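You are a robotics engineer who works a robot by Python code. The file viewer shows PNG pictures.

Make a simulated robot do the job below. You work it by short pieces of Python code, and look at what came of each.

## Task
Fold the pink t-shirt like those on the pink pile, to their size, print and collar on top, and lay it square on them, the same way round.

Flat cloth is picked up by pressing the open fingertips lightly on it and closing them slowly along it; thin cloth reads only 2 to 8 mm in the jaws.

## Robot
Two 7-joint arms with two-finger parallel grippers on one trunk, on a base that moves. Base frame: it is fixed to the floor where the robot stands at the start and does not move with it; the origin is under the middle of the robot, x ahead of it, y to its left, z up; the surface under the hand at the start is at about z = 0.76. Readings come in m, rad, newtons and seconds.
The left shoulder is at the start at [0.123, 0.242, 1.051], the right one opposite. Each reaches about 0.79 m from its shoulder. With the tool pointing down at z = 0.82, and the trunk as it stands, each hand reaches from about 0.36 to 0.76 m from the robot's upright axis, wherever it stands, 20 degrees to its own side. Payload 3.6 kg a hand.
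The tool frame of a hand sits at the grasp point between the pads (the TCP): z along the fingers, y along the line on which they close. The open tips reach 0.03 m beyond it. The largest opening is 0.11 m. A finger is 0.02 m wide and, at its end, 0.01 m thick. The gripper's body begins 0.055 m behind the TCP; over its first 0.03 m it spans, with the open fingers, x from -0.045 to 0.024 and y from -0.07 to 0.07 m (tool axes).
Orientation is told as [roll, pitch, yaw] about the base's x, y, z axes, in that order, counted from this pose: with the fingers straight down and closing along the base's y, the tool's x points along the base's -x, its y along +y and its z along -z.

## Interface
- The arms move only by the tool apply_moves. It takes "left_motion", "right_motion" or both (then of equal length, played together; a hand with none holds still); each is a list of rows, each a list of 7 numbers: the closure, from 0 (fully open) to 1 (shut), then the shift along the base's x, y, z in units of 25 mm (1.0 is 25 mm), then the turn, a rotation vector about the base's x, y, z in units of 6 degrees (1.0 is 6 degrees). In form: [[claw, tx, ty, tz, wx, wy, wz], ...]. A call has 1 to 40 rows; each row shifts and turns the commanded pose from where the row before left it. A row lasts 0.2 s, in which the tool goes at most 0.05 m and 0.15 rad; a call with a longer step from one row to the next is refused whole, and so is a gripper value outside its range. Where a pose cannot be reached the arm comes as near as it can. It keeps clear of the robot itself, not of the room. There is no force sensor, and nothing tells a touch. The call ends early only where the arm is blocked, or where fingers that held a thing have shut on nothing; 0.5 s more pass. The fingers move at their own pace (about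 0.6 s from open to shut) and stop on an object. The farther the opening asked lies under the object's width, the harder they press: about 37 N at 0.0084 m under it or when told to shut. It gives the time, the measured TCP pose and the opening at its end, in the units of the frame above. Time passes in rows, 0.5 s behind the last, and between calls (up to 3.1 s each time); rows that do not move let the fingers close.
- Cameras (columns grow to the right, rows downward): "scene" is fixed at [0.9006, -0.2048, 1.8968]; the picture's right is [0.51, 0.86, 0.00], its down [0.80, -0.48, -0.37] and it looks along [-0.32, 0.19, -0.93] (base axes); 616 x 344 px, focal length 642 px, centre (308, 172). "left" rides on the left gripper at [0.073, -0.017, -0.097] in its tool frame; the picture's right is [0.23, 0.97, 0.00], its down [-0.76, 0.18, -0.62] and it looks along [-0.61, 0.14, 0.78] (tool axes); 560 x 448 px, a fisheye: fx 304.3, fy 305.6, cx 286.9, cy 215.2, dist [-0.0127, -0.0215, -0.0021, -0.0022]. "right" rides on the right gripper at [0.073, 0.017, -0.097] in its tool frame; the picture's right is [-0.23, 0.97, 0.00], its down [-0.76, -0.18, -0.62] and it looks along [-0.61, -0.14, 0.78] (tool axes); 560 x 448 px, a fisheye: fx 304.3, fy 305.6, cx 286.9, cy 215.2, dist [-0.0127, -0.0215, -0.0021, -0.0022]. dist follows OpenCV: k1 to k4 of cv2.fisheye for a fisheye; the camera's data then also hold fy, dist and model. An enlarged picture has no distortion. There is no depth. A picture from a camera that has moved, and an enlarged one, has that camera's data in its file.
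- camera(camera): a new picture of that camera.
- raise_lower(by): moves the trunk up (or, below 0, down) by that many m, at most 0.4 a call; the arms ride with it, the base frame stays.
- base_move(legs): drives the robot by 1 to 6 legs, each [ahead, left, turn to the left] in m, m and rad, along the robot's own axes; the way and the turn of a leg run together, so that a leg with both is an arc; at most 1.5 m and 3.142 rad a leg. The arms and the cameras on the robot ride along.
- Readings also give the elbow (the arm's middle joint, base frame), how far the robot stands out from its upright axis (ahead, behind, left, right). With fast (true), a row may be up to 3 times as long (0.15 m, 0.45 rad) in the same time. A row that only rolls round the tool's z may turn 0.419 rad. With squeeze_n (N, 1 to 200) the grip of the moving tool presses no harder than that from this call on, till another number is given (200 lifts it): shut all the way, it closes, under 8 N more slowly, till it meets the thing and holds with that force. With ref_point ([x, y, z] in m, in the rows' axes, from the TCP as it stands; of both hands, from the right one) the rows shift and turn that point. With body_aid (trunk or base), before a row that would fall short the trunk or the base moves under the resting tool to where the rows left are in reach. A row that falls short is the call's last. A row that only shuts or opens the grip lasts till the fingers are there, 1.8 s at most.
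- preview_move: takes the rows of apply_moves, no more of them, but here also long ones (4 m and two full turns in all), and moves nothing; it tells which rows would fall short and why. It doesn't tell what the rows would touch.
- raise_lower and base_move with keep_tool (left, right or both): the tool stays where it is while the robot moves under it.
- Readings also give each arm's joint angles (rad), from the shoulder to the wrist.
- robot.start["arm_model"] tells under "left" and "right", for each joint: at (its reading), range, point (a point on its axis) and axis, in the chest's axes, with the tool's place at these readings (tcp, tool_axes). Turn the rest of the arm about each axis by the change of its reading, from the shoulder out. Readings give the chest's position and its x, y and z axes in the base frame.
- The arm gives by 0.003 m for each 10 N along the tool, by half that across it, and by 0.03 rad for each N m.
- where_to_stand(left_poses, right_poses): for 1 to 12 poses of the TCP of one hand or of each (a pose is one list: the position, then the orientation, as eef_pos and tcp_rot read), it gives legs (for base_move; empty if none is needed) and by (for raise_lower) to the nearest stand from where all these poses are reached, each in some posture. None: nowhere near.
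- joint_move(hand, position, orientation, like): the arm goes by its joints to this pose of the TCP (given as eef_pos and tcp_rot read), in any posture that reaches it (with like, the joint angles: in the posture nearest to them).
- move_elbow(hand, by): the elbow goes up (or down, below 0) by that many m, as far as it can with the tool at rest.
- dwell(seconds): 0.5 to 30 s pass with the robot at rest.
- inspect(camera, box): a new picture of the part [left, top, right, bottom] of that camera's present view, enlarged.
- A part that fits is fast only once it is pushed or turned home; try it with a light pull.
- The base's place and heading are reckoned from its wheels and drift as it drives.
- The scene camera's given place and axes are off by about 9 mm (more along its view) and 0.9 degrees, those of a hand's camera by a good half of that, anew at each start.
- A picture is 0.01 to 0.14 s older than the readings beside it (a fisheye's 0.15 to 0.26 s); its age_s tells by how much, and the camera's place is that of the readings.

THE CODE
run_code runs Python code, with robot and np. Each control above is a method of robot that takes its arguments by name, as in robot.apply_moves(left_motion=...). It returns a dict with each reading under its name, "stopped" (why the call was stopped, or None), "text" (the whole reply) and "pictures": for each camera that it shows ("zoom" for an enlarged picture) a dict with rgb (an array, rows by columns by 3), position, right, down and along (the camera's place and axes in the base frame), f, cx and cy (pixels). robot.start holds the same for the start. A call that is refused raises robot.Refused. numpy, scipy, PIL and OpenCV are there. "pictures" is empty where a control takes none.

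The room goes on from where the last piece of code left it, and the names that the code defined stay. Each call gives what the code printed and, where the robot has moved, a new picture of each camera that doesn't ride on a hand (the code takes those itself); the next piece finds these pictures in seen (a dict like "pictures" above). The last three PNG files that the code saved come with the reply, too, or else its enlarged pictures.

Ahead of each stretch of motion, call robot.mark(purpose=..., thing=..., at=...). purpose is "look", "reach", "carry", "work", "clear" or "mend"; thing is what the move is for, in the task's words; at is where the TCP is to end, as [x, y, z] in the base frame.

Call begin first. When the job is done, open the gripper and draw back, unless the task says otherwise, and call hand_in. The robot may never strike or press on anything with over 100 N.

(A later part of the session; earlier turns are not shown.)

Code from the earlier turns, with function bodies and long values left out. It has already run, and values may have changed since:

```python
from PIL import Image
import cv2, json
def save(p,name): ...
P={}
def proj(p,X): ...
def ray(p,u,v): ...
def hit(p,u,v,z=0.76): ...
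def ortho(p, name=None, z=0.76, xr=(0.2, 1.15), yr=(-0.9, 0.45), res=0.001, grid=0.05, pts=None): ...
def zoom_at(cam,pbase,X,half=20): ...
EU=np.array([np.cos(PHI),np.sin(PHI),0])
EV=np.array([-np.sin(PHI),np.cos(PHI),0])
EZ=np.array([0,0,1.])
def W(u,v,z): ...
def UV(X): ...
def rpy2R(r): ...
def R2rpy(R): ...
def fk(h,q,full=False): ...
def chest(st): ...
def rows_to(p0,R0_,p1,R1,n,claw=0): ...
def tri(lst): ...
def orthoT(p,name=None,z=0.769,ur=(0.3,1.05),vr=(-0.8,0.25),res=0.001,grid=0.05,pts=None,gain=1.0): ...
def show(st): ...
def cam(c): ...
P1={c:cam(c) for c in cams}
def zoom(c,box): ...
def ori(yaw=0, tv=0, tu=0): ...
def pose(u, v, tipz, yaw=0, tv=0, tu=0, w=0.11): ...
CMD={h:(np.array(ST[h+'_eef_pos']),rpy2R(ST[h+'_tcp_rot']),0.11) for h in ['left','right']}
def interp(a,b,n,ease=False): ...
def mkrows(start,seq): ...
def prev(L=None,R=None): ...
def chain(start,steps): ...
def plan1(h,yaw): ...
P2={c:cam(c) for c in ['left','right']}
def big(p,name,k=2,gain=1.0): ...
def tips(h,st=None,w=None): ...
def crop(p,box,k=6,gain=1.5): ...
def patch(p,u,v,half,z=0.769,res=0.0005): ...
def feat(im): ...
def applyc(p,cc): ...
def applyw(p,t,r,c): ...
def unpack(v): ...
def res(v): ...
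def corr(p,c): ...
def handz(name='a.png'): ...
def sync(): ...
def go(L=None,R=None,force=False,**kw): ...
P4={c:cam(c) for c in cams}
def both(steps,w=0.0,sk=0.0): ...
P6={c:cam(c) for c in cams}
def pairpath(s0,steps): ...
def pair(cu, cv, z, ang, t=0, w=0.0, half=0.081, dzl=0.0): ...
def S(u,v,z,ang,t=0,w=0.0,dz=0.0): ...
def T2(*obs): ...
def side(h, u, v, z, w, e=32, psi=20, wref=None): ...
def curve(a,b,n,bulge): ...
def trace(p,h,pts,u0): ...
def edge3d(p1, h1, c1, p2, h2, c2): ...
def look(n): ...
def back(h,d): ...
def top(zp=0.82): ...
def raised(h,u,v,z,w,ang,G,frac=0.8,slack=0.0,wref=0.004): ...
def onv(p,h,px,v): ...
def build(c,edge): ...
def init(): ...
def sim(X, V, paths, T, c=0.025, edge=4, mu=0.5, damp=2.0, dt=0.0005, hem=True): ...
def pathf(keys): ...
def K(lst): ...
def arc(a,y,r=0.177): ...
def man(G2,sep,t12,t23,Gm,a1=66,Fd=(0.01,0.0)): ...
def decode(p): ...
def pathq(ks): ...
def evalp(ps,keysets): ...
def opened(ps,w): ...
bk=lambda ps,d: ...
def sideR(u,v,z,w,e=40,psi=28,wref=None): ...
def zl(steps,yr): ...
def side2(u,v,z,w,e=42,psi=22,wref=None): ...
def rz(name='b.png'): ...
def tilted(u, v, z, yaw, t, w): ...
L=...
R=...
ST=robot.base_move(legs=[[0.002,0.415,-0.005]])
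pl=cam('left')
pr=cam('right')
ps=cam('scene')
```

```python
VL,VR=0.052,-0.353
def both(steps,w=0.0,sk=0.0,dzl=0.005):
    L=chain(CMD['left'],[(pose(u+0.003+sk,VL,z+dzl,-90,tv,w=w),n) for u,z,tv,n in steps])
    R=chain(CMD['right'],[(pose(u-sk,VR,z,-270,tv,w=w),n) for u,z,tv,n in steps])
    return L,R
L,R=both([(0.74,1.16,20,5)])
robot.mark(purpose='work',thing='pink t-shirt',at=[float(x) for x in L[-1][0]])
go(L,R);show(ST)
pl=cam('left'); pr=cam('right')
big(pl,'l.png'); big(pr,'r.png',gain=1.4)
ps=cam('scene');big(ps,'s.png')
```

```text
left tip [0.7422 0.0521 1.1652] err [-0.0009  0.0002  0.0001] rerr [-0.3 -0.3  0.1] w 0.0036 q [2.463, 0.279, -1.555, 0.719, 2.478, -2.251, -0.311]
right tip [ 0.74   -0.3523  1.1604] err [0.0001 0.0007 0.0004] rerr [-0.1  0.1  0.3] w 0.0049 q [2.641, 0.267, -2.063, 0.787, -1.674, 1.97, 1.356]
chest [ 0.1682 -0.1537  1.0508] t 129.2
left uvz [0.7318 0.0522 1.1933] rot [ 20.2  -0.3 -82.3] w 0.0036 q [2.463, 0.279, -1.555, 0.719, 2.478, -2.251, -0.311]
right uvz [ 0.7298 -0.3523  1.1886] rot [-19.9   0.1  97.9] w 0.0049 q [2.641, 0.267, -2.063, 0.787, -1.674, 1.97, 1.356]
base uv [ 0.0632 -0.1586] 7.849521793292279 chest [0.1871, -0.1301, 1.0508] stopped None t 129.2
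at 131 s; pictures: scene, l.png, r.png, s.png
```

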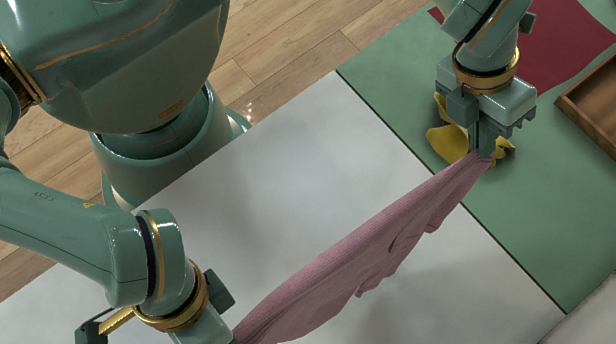

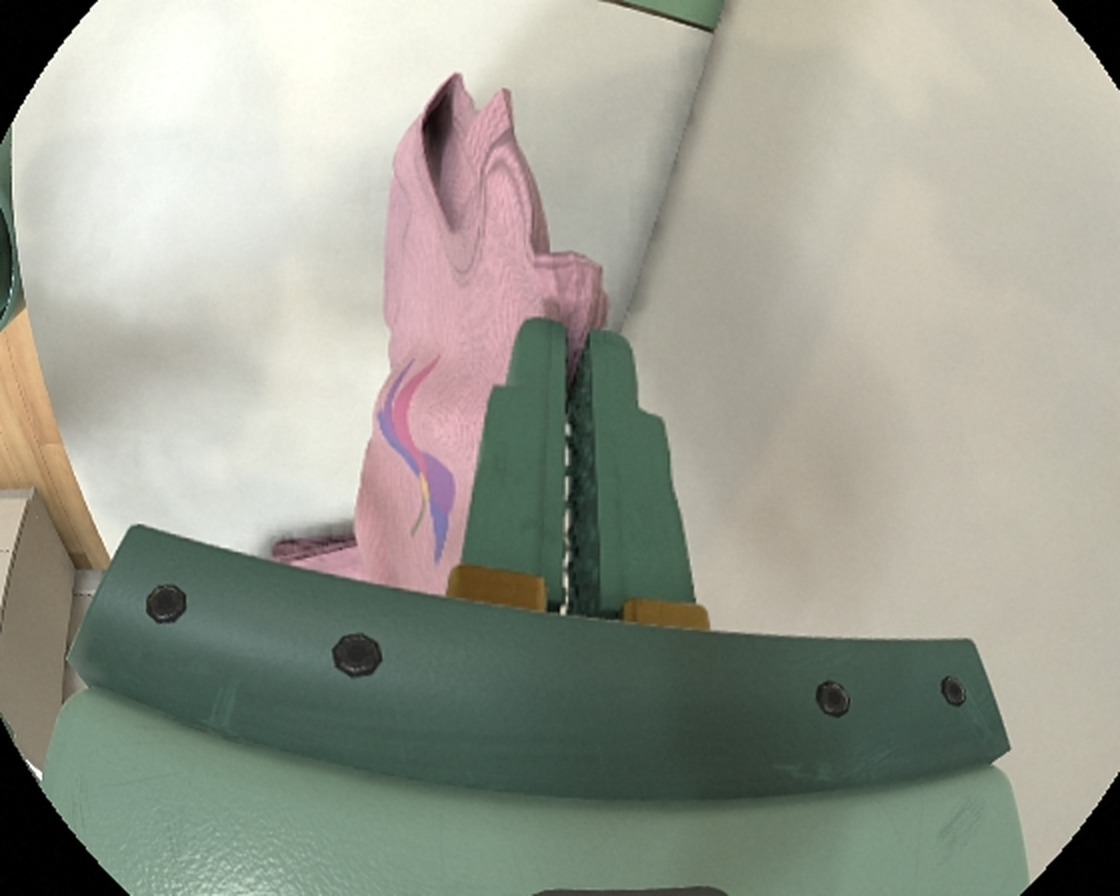

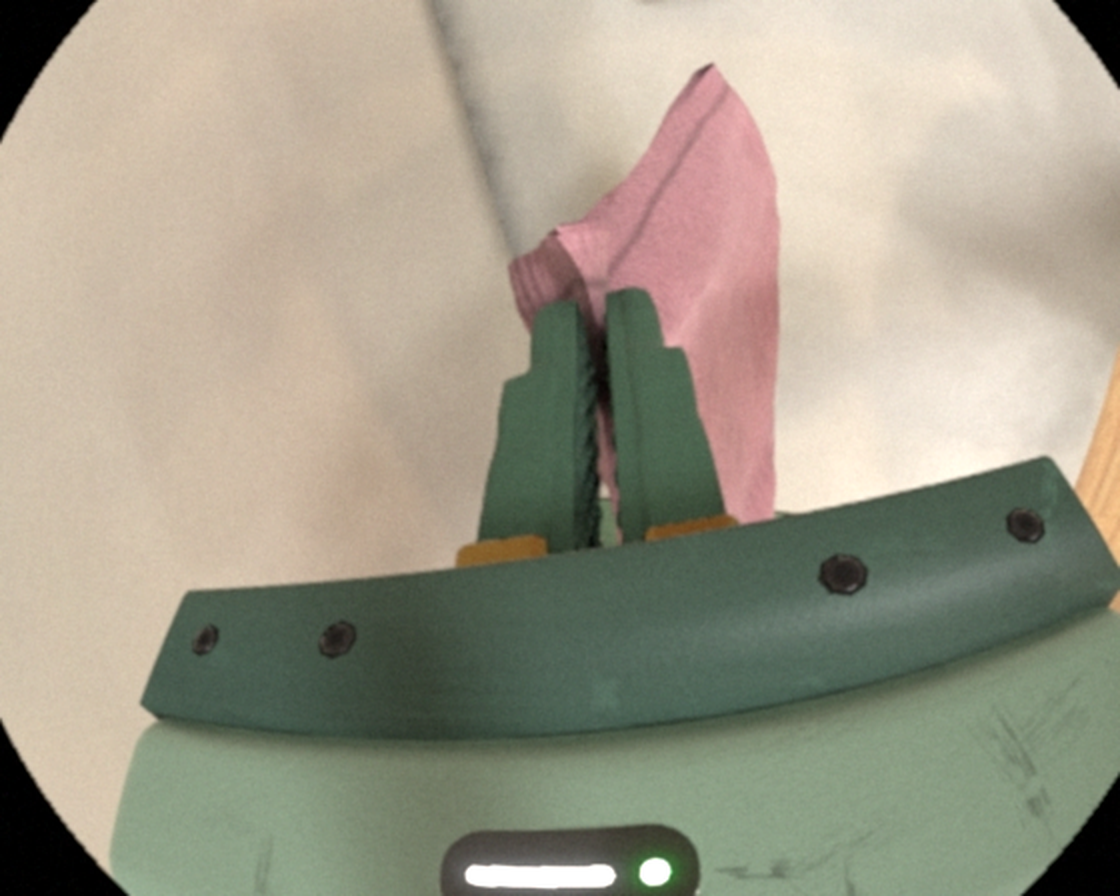

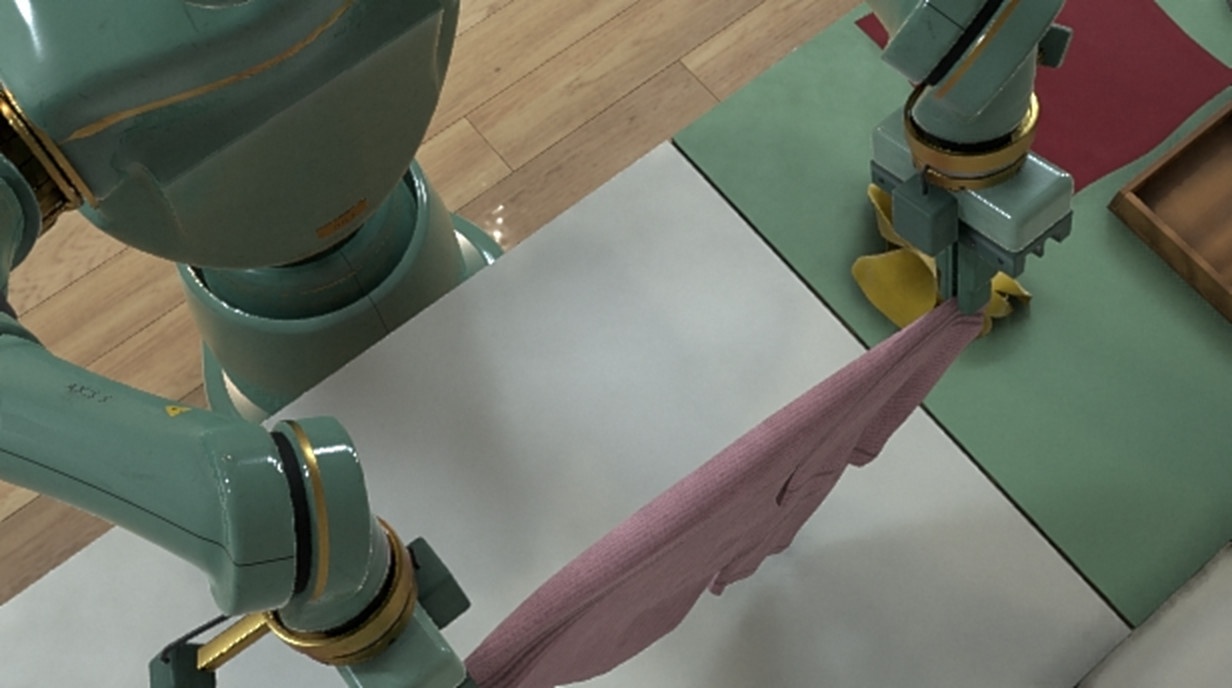

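```python
names=[k for k,v in globals().items() if isinstance(v,dict) and ('rgb' in v or any(isinstance(x,dict) and 'rgb' in x for x in v.values()))]
print(names)
z=zoom('scene',[220,130,520,344]);big(z,'a.png',k=1,gain=1.3)
print(z['rgb'].shape)
import os;print(sorted(os.listdir('.')))
```

```text
['seen', 'P', 'Z1', 'Z2', 'Z3', 'Z4', 'Z5', 'Z6', 'ZZ', 'L3', 'R2_', 'P1', 'PZL', 'PZR', 'P2', 'TZL', 'TZR', '_', 'q', 'P3', 'P4', 'PILE_R', 'P5', 'P6', 'SZ', 'P7', 'P8', 'P9', 'P10', 'P11', 'P12', 'P13', 'P14', 'ZA', 'ZB', 'P15', 'P16', 'P17', 'P18', 'P19', 'P20', 'ZL', 'ZR', 'P21', 'P22', 'P23', 'P24', 'ps', 'P25', 'P26', 'P27', 'Z27', 'P28', 'P29', 'P30', 'pl', 'pr', 'PL0', 'PR0']
(344, 616, 3)
['.link', '.mark', '.new', '.shown', 'a.png', 'b.png', 'c.png', 'l.png', 'left0.png', 'now.json', 'o_left.png', 'o_right.png', 'o_scene.png', 'oz1.png', 'oz3.png', 'pics', 'printed.txt', 'r.png', 'right0.png', 's.png', 'scene0.png', 't.png', 'z1.png', 'z2.png', 'z3.png', 'z4.png', 'z5.png', 'z6.png']
at 131 s; pictures: a.png
```

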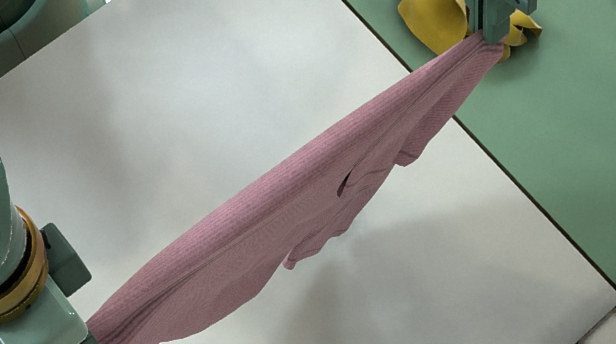

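```python
for n in ['P3','P4','P5','P6','P7','P8']:
    d=globals()[n];print(n,list(d.keys()),[UV(d[k]['position']) for k in d if isinstance(d[k],dict)])
def sheet(names,key,fn):
    ims=[globals()[n][key]['rgb'] for n in names if key in globals()[n]]
    rows=[np.hstack(ims[i:i+2]) if len(ims[i:i+2])==2 else np.hstack([ims[i],ims[i]*0]) for i in range(0,len(ims),2)]
    Image.fromarray(np.vstack(rows)).save(fn)
sheet(['P3','P4','P5','P6','P7','P8'],'scene','a.png')
sheet(['P3','P4','P5','P6','P7','P8'],'left','b.png')
sheet(['P3','P4','P5','P6','P7','P8'],'right','c.png')
```

```text
P3 ['left', 'right'] [array([0.7328, 0.1224, 1.1035]), array([ 0.7618, -0.3087,  1.1126])]
P4 ['scene', 'left', 'right'] [array([ 0.8656, -0.322 ,  1.8968]), array([0.4172, 0.1215, 1.083 ]), array([ 0.4498, -0.3084,  1.0836])]
P5 ['scene', 'left', 'right'] [array([ 0.8656, -0.322 ,  1.8968]), array([0.7133, 0.1216, 0.9012]), array([ 0.7356, -0.3085,  0.8788])]
P6 ['scene', 'left', 'right'] [array([ 0.8656, -0.322 ,  1.8968]), array([0.673 , 0.1109, 0.9698]), array([ 0.7168, -0.3032,  0.9563])]
P7 ['left', 'right'] [array([ 0.4334, -0.1802,  0.9319]), array([ 0.7424, -0.1805,  0.9322])]
P8 ['left', 'right'] [array([ 0.4324, -0.1794,  0.8927]), array([ 0.7423, -0.18  ,  0.8899])]
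at 131 s; pictures: a.png, b.png, c.png
```

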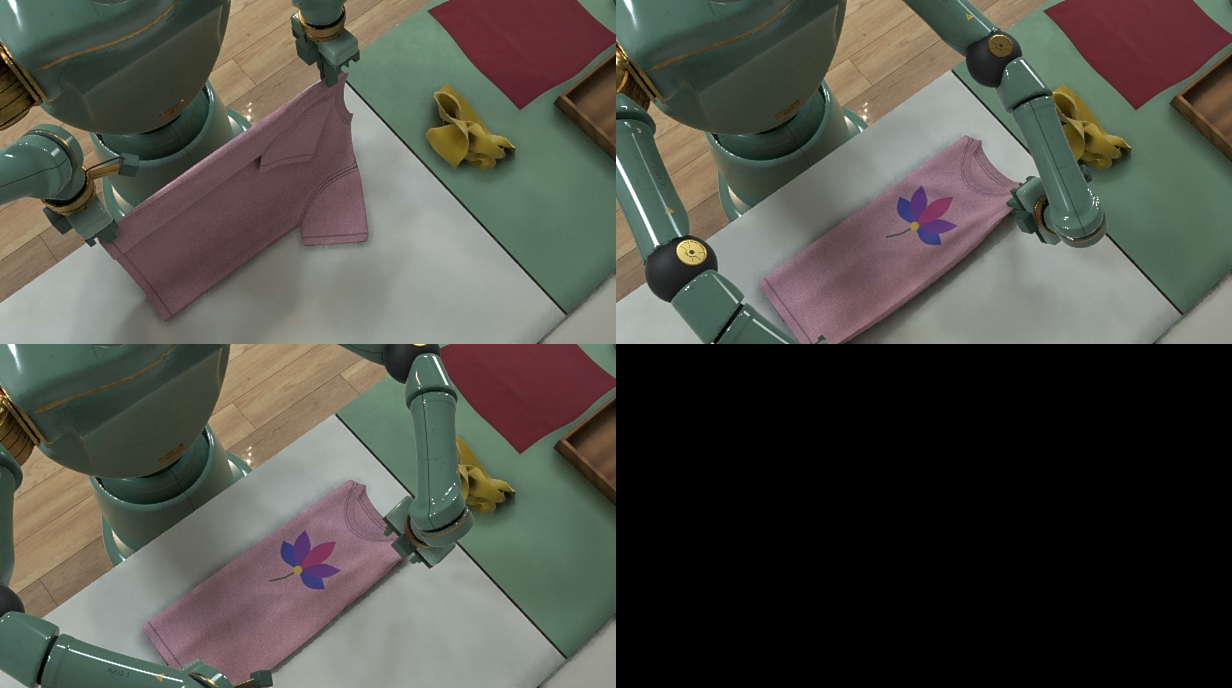

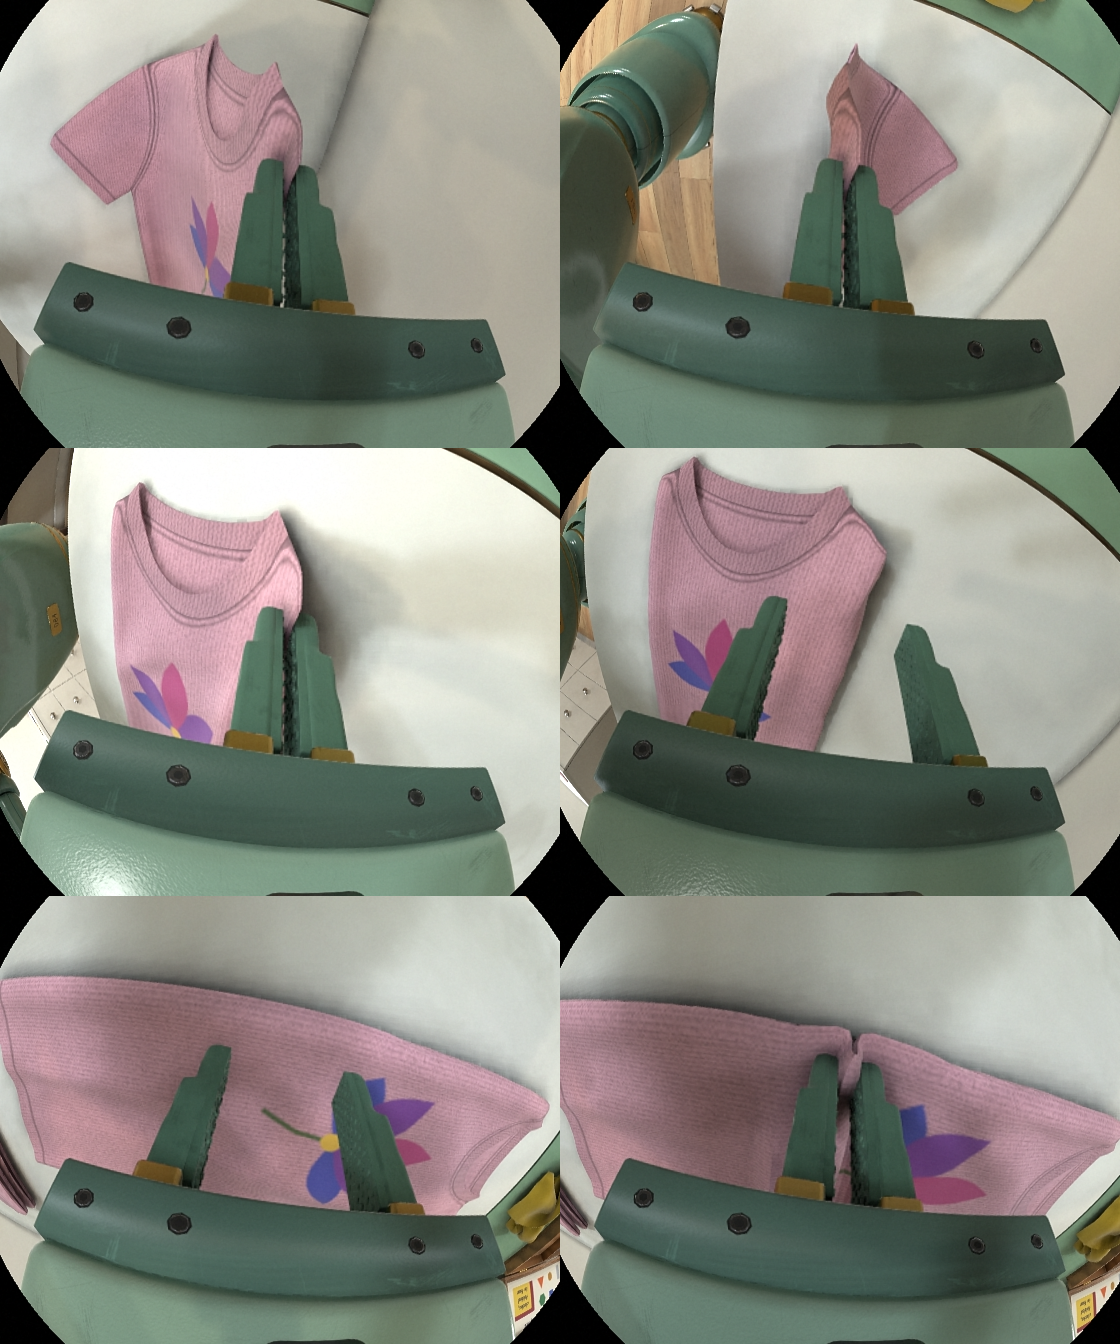

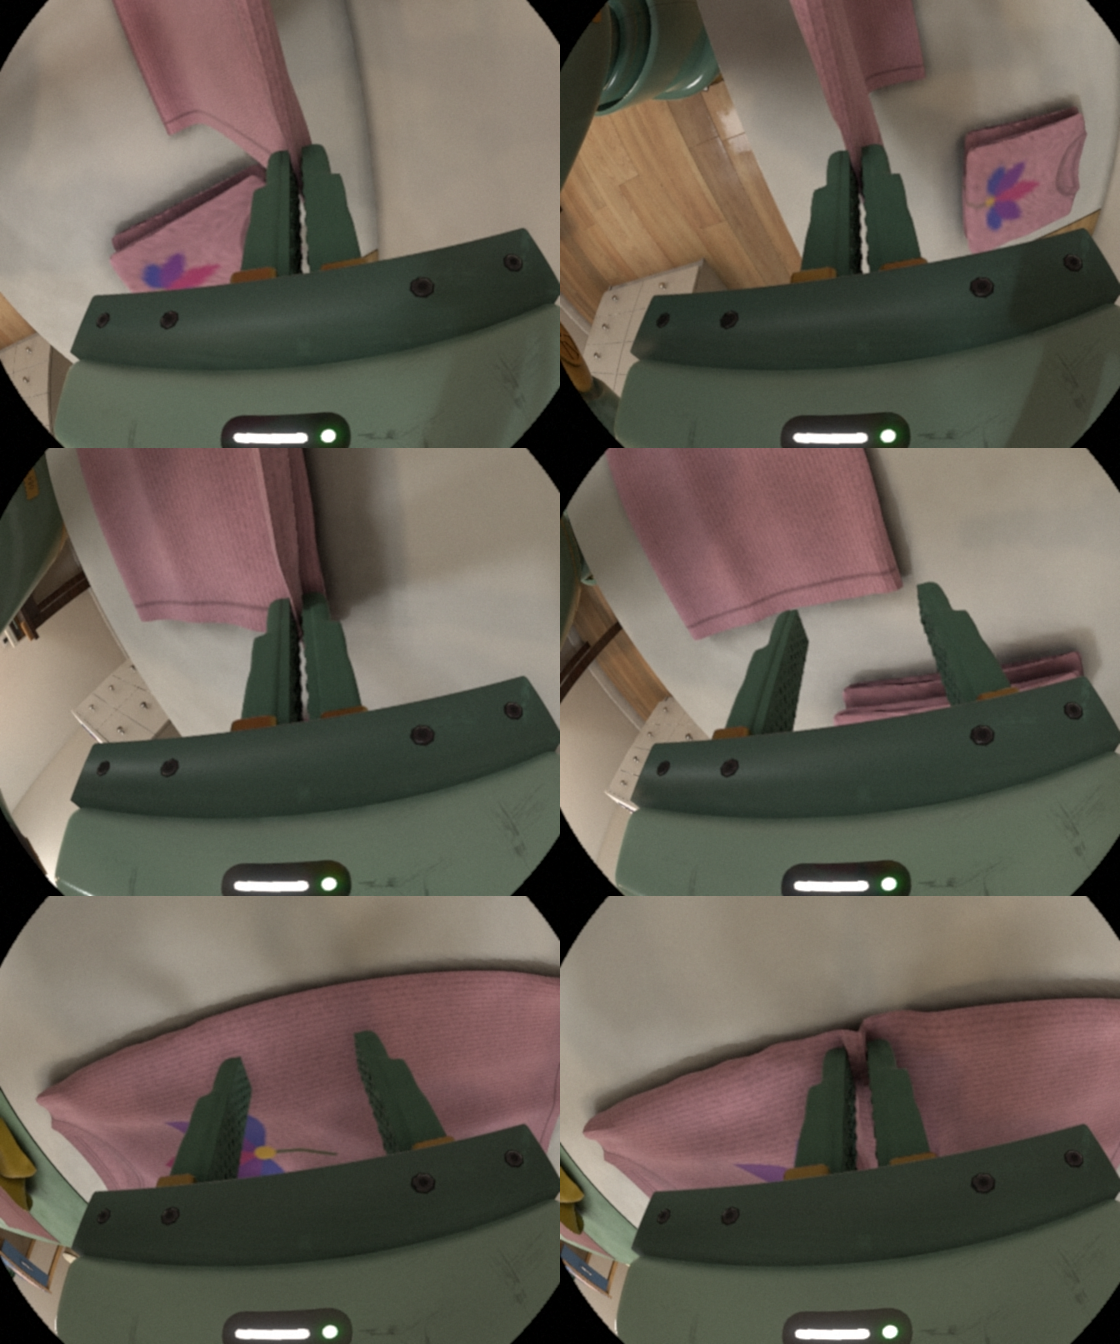

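```python
for n in ['P9','P10','P11','P12','P13','P14']:
    d=globals()[n];print(n,list(d.keys()),[UV(d[k]['position']) for k in d if isinstance(d[k],dict)])
sheet(['P9','P10','P11','P12','P13','P14'],'left','b.png')
sheet(['P9','P10','P11','P12','P13','P14'],'right','c.png')
try: sheet(['P9','P10','P11','P12','P13','P14'],'scene','a.png')
except Exception as e: print(e)
print(len(os.listdir('pics')), sorted(os.listdir('pics'))[:10])
```

```text
P9 ['left', 'right'] [array([ 0.4428, -0.1168,  1.1501]), array([ 0.7495, -0.1603,  1.1478])]
P10 ['left', 'right'] [array([ 0.6539, -0.0007,  1.1882]), array([ 0.6547, -0.3063,  1.1857])]
P11 ['left', 'right'] [array([ 0.6564, -0.4207,  1.1884]), array([ 0.6556, -0.7256,  1.1857])]
P12 ['left', 'right'] [array([ 0.6222, -0.427 ,  0.9904]), array([ 0.6225, -0.7321,  0.9896])]
P13 ['left', 'right'] [array([ 0.5213, -0.4266,  0.9056]), array([ 0.522 , -0.7316,  0.905 ])]
P14 ['left', 'right'] [array([ 0.5864, -0.3868,  1.044 ]), array([ 0.6353, -0.7735,  1.0561])]
need at least one array to concatenate
440 ['000_left.json', '000_left.png', '000_right.json', '000_right.png', '000_scene.json', '000_scene.png', '001_scene.json', '001_scene.png', '002_scene.json', '002_scene.png']
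at 131 s; pictures: b.png, c.png
```

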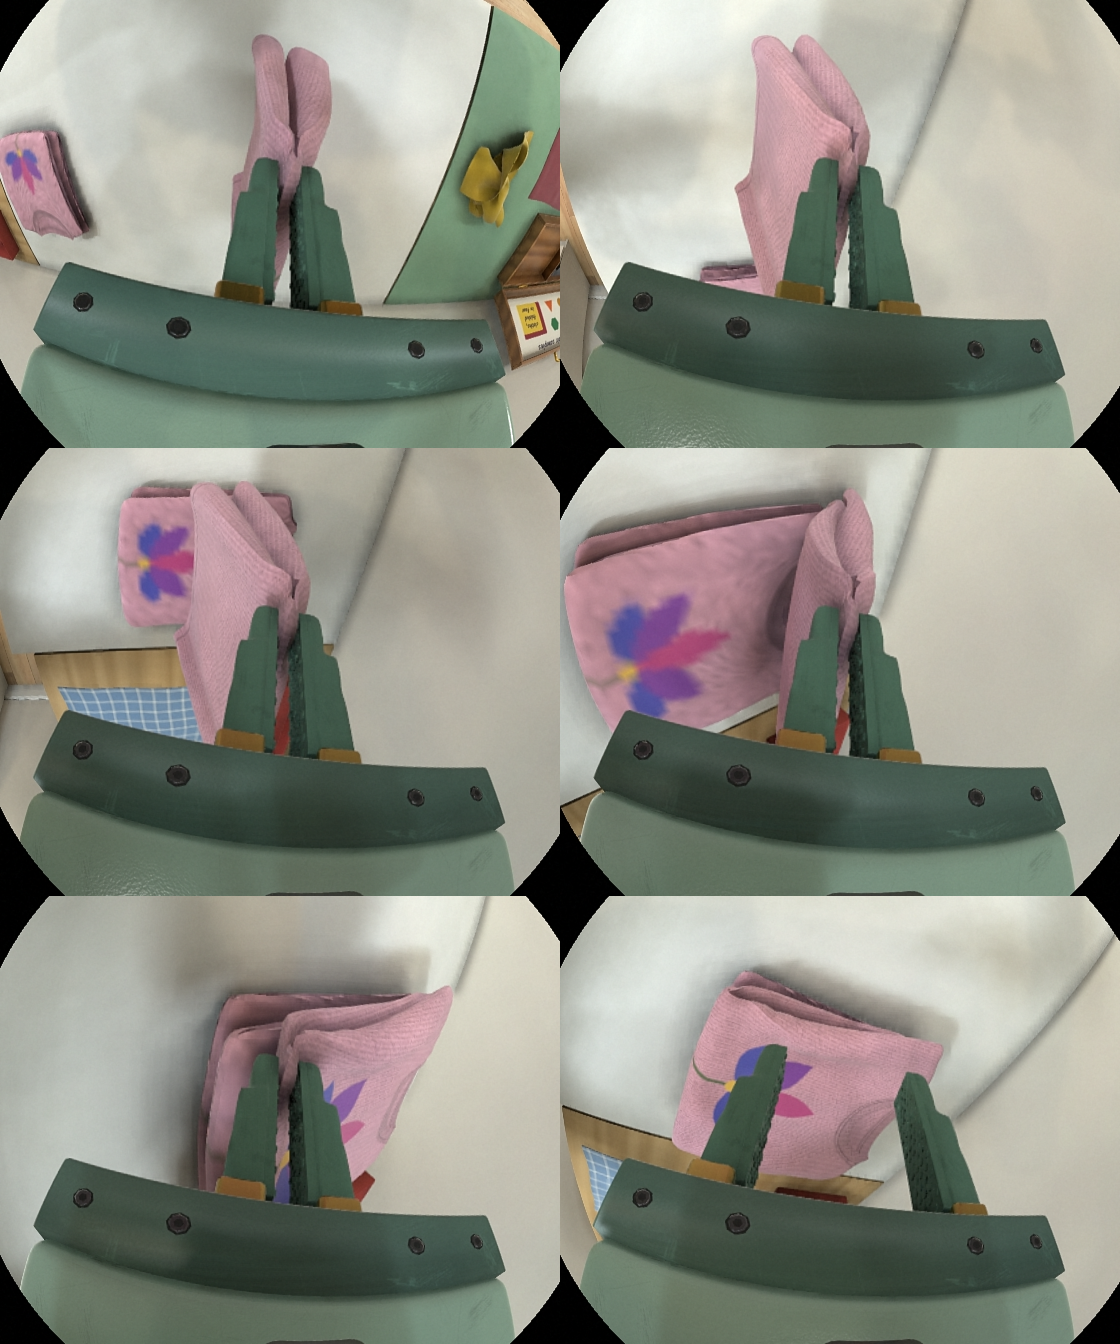

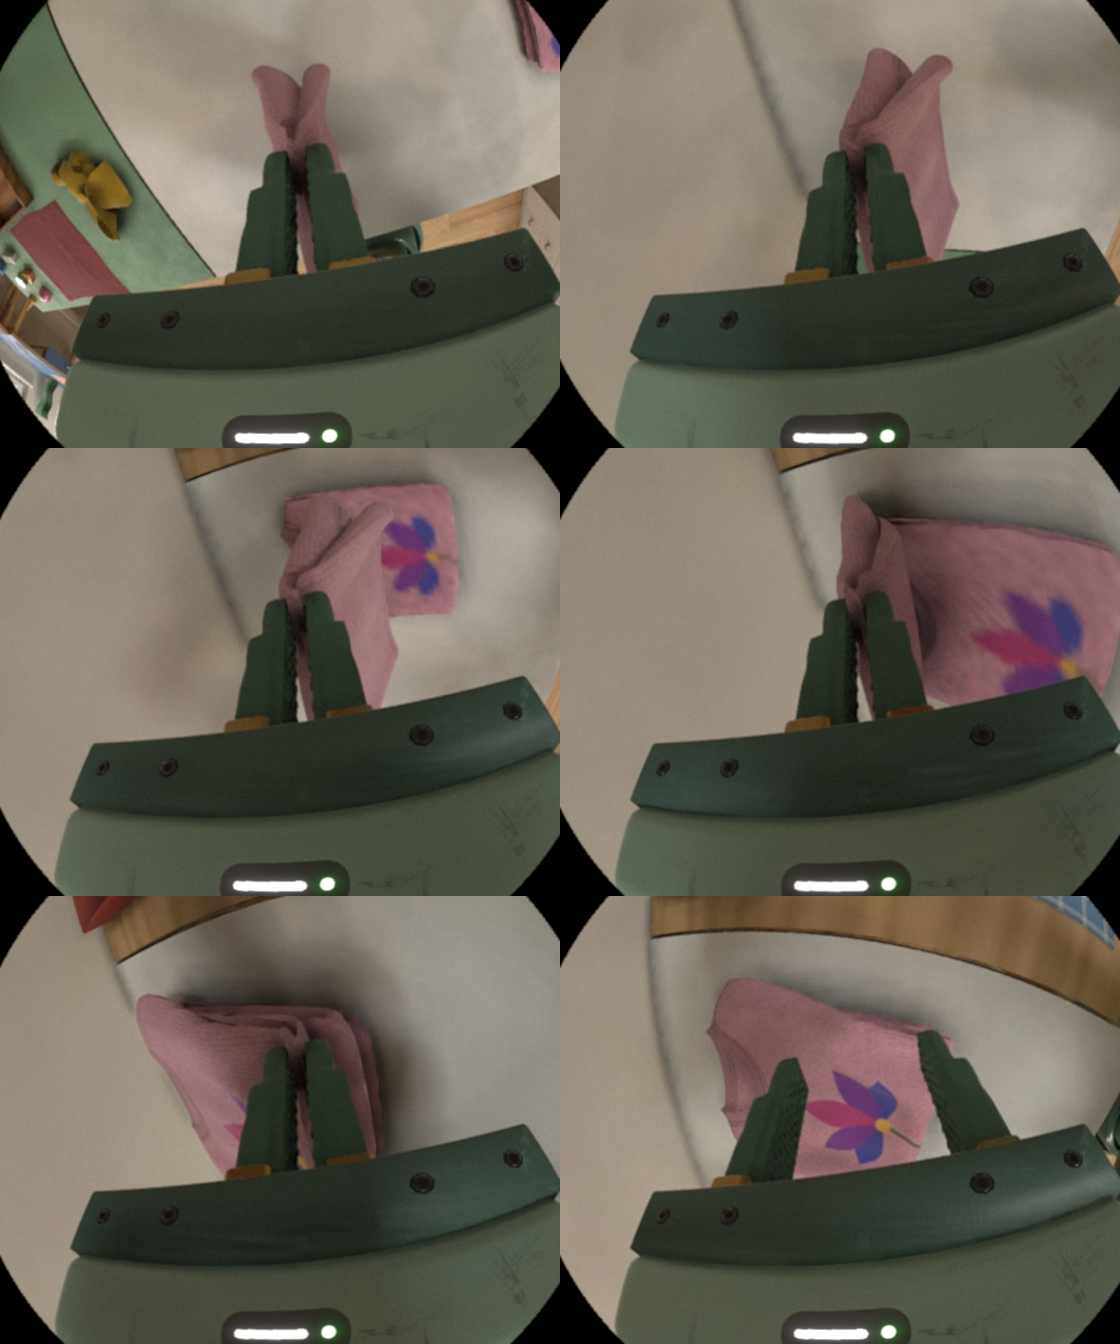

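```python
VL,VR=0.058,-0.362
L,R=both([(0.72,1.138,20,2),(0.58,1.04,15,7),(0.475,0.972,10,6)])
robot.mark(purpose='work',thing='pink t-shirt',at=[float(x) for x in L[-1][0]])
go(L,R);show(ST)
Q1={c:cam(c) for c in ['scene','left','right']}
big(Q1['scene'],'s.png')
Image.fromarray(np.hstack([Q1['left']['rgb'],np.clip(Q1['right']['rgb']*1.3,0,255).astype(np.uint8)])).save('a.png')
orthoT(corr(Q1['scene'],'scene'),'b.png',z=0.765,ur=(0.35,0.85),vr=(-0.5,0.2),res=0.0006,gain=1.2)
```

```text
left tip [0.4772 0.058  0.9776] err [-0.0009  0.0001  0.0006] rerr [-0.1 -0.2 -0.2] w 0.0036 q [2.491, 0.974, -1.672, 2.316, 2.567, -1.946, 0.389]
right tip [ 0.475  -0.3618  0.9728] err [-0.      0.0002  0.0008] rerr [ 0.  -0.1  0. ] w 0.0049 q [2.604, 0.97, -1.805, 2.342, -1.773, 1.848, 2.32]
chest [ 0.1681 -0.1537  1.0515] t 134.8
left uvz [0.4719 0.0581 1.0071] rot [ 10.2  -0.1 -82.6] w 0.0036 q [2.491, 0.974, -1.672, 2.316, 2.567, -1.946, 0.389]
right uvz [ 0.4698 -0.3618  1.0023] rot [-10.1   0.   97.6] w 0.0049 q [2.604, 0.97, -1.805, 2.342, -1.773, 1.848, 2.32]
base uv [ 0.0633 -0.1587] 7.849521793292279 chest [0.1869, -0.1301, 1.0515] stopped None t 134.8
at 136 s; pictures: scene, s.png, a.png, b.png
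```

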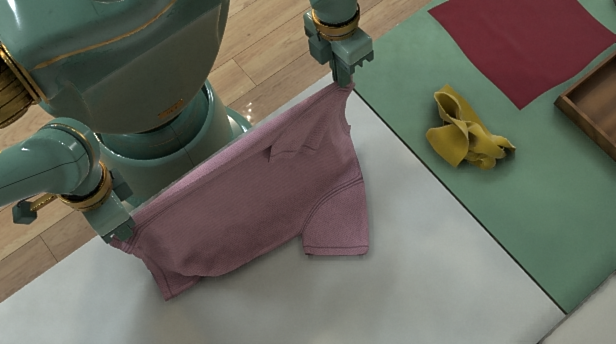

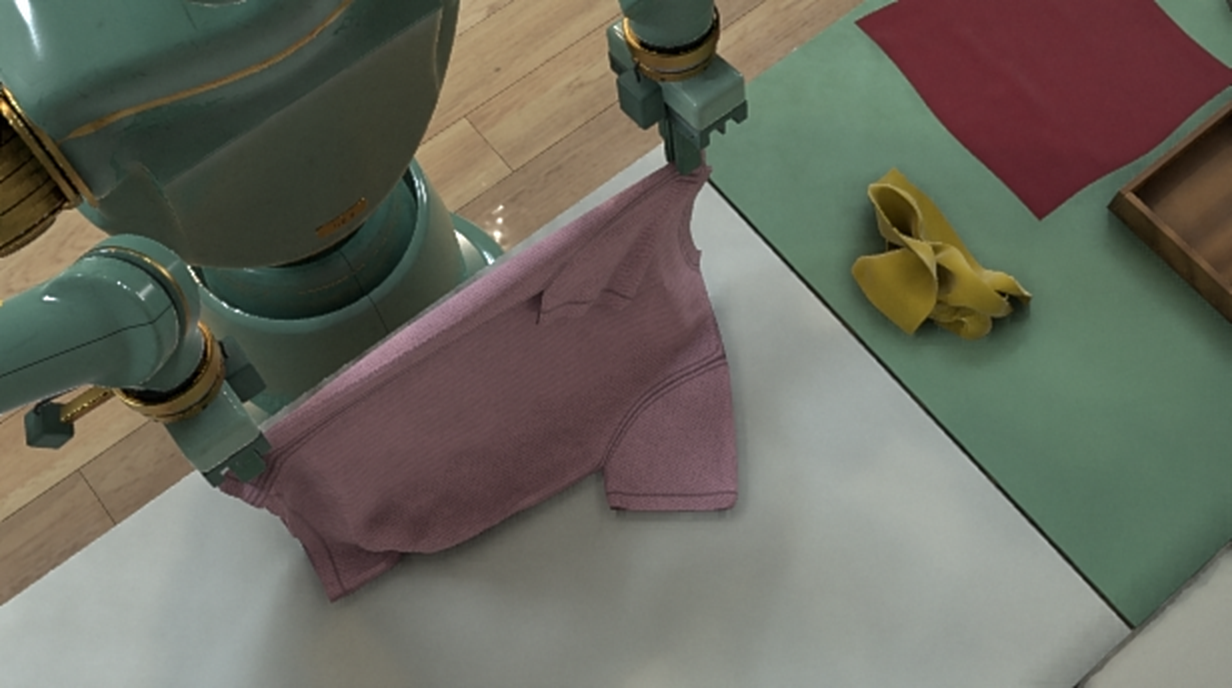

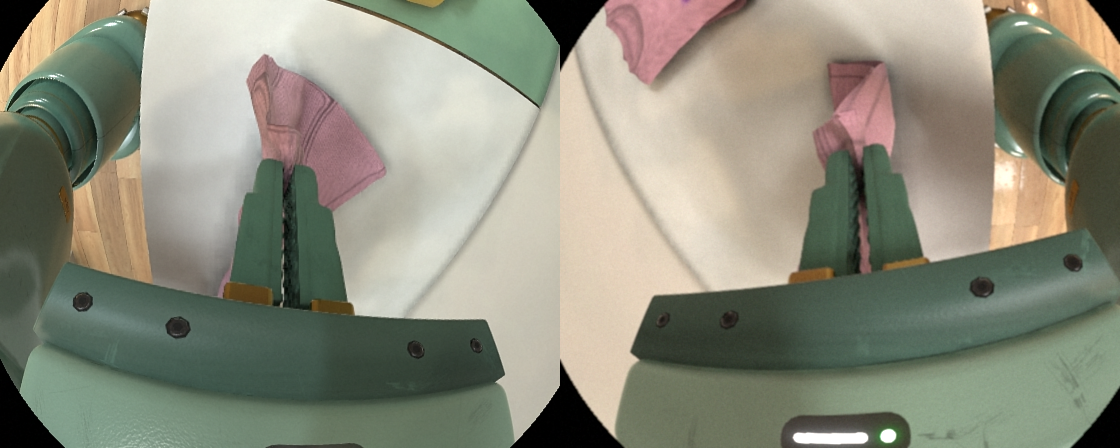

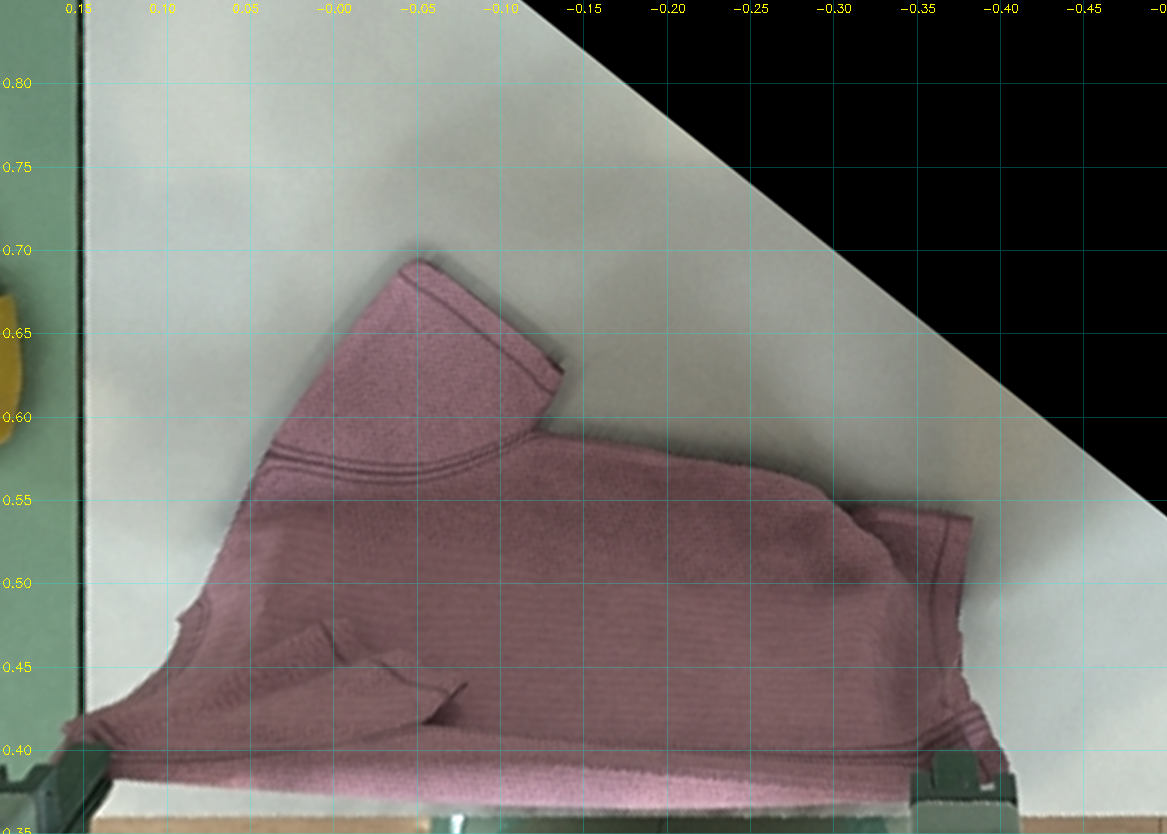

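```python
za=zoom('scene',[90,150,270,320]);zb=zoom('scene',[220,60,400,270])
big(za,'a.png',k=2,gain=1.5);big(zb,'b.png',k=2,gain=1.5)
def vert(p,name,u0,vr=(-0.45,0.15),zr=(0.74,1.02),res=0.0005,gain=1.5):
    vs=np.arange(vr[1],vr[0],-res);zs=np.arange(zr[1],zr[0],-res)
    Z,V=np.meshgrid(zs,vs,indexing='ij')
    X=u0*EU+V[...,None]*EV+Z[...,None]*EZ
    uv=proj(p,X).astype(np.float32)
    im=cv2.remap(np.clip(p['rgb']*float(gain),0,255).astype(np.uint8),uv[...,0],uv[...,1],cv2.INTER_CUBIC)
    for z in np.arange(np.ceil(zr[0]/0.05)*0.05,zr[1],0.05):
        r=int((zr[1]-z)/res);cv2.line(im,(0,r),(40,r),(0,255,255),1);cv2.putText(im,'%.2f'%z,(42,r+4),0,0.42,(255,255,0),1)
    for v in np.arange(np.ceil(vr[0]/0.05)*0.05,vr[1],0.05):
        c=int((vr[1]-v)/res);cv2.line(im,(c,0),(c,20),(0,255,255),1);cv2.putText(im,'%.2f'%v,(c-18,32),0,0.38,(255,255,0),1)
    Image.fromarray(im).save(name)
zc=zoom('scene',[90,60,400,320])
vert(corr(zc,'scene'),'c.png',0.485)
```

```text
at 136 s; pictures: a.png, b.png, c.png
```

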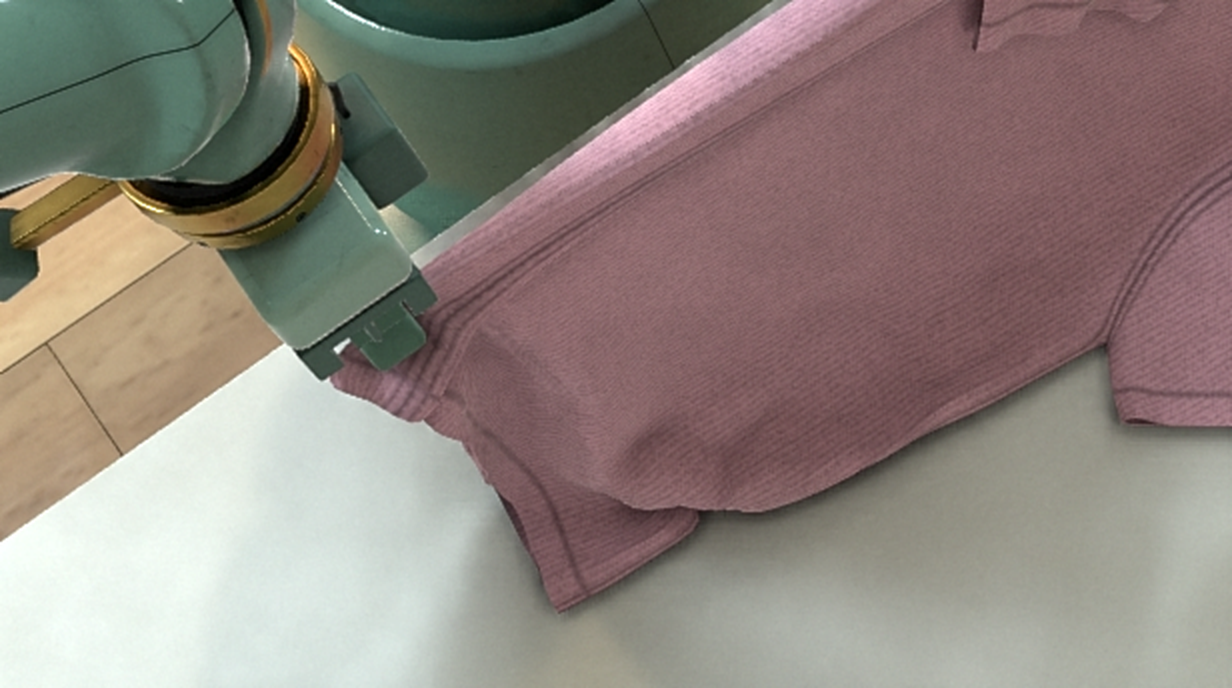

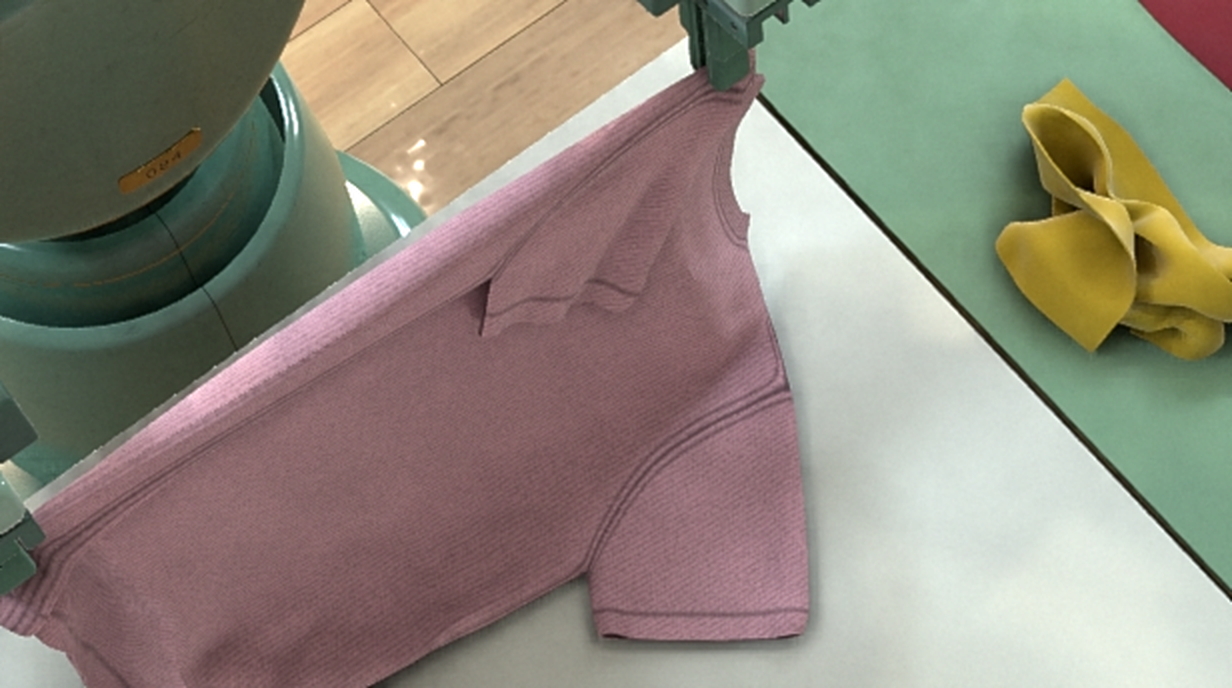

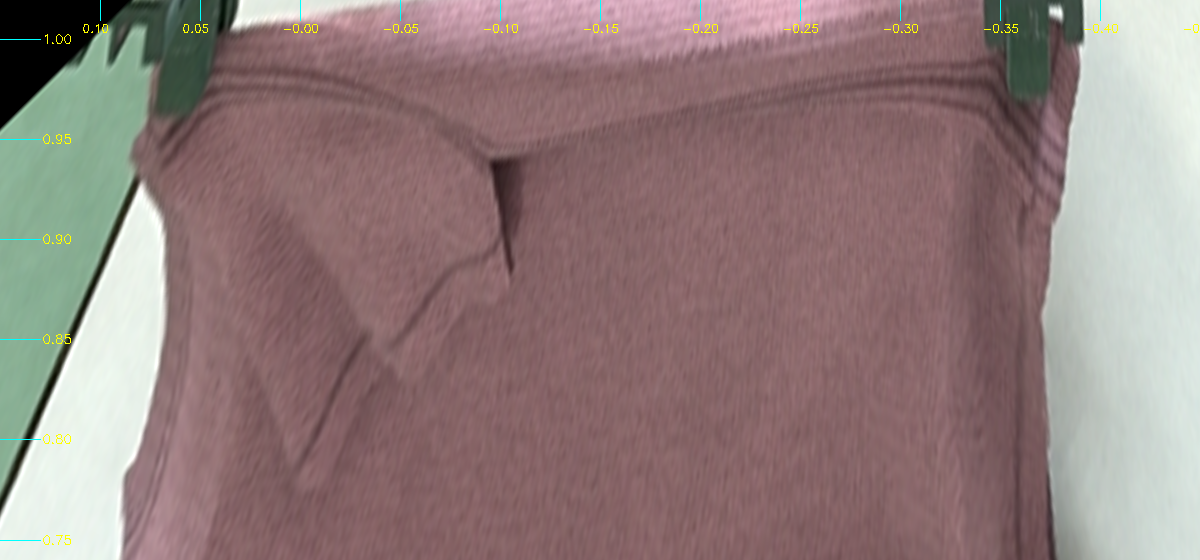

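```python
print(P.keys(), P1.keys(), P2.keys())
try:
    orthoT(corr(P['scene'],'scene'),'a.png',z=0.765,ur=(0.35,1.0),vr=(-0.5,0.2),res=0.0007,gain=1.2)
except Exception as e: print(e)
orthoT(corr(P4['scene'],'scene'),'b.png',z=0.765,ur=(0.35,0.85),vr=(-0.5,0.2),res=0.0006,gain=1.2)
orthoT(corr(P6['scene'],'scene'),'c.png',z=0.77,ur=(0.35,0.85),vr=(-0.5,0.2),res=0.0006,gain=1.2)
```

```text
dict_keys(['scene', 'left', 'right']) dict_keys(['scene', 'left', 'right']) dict_keys(['left', 'right'])
at 136 s; pictures: a.png, b.png, c.png
```

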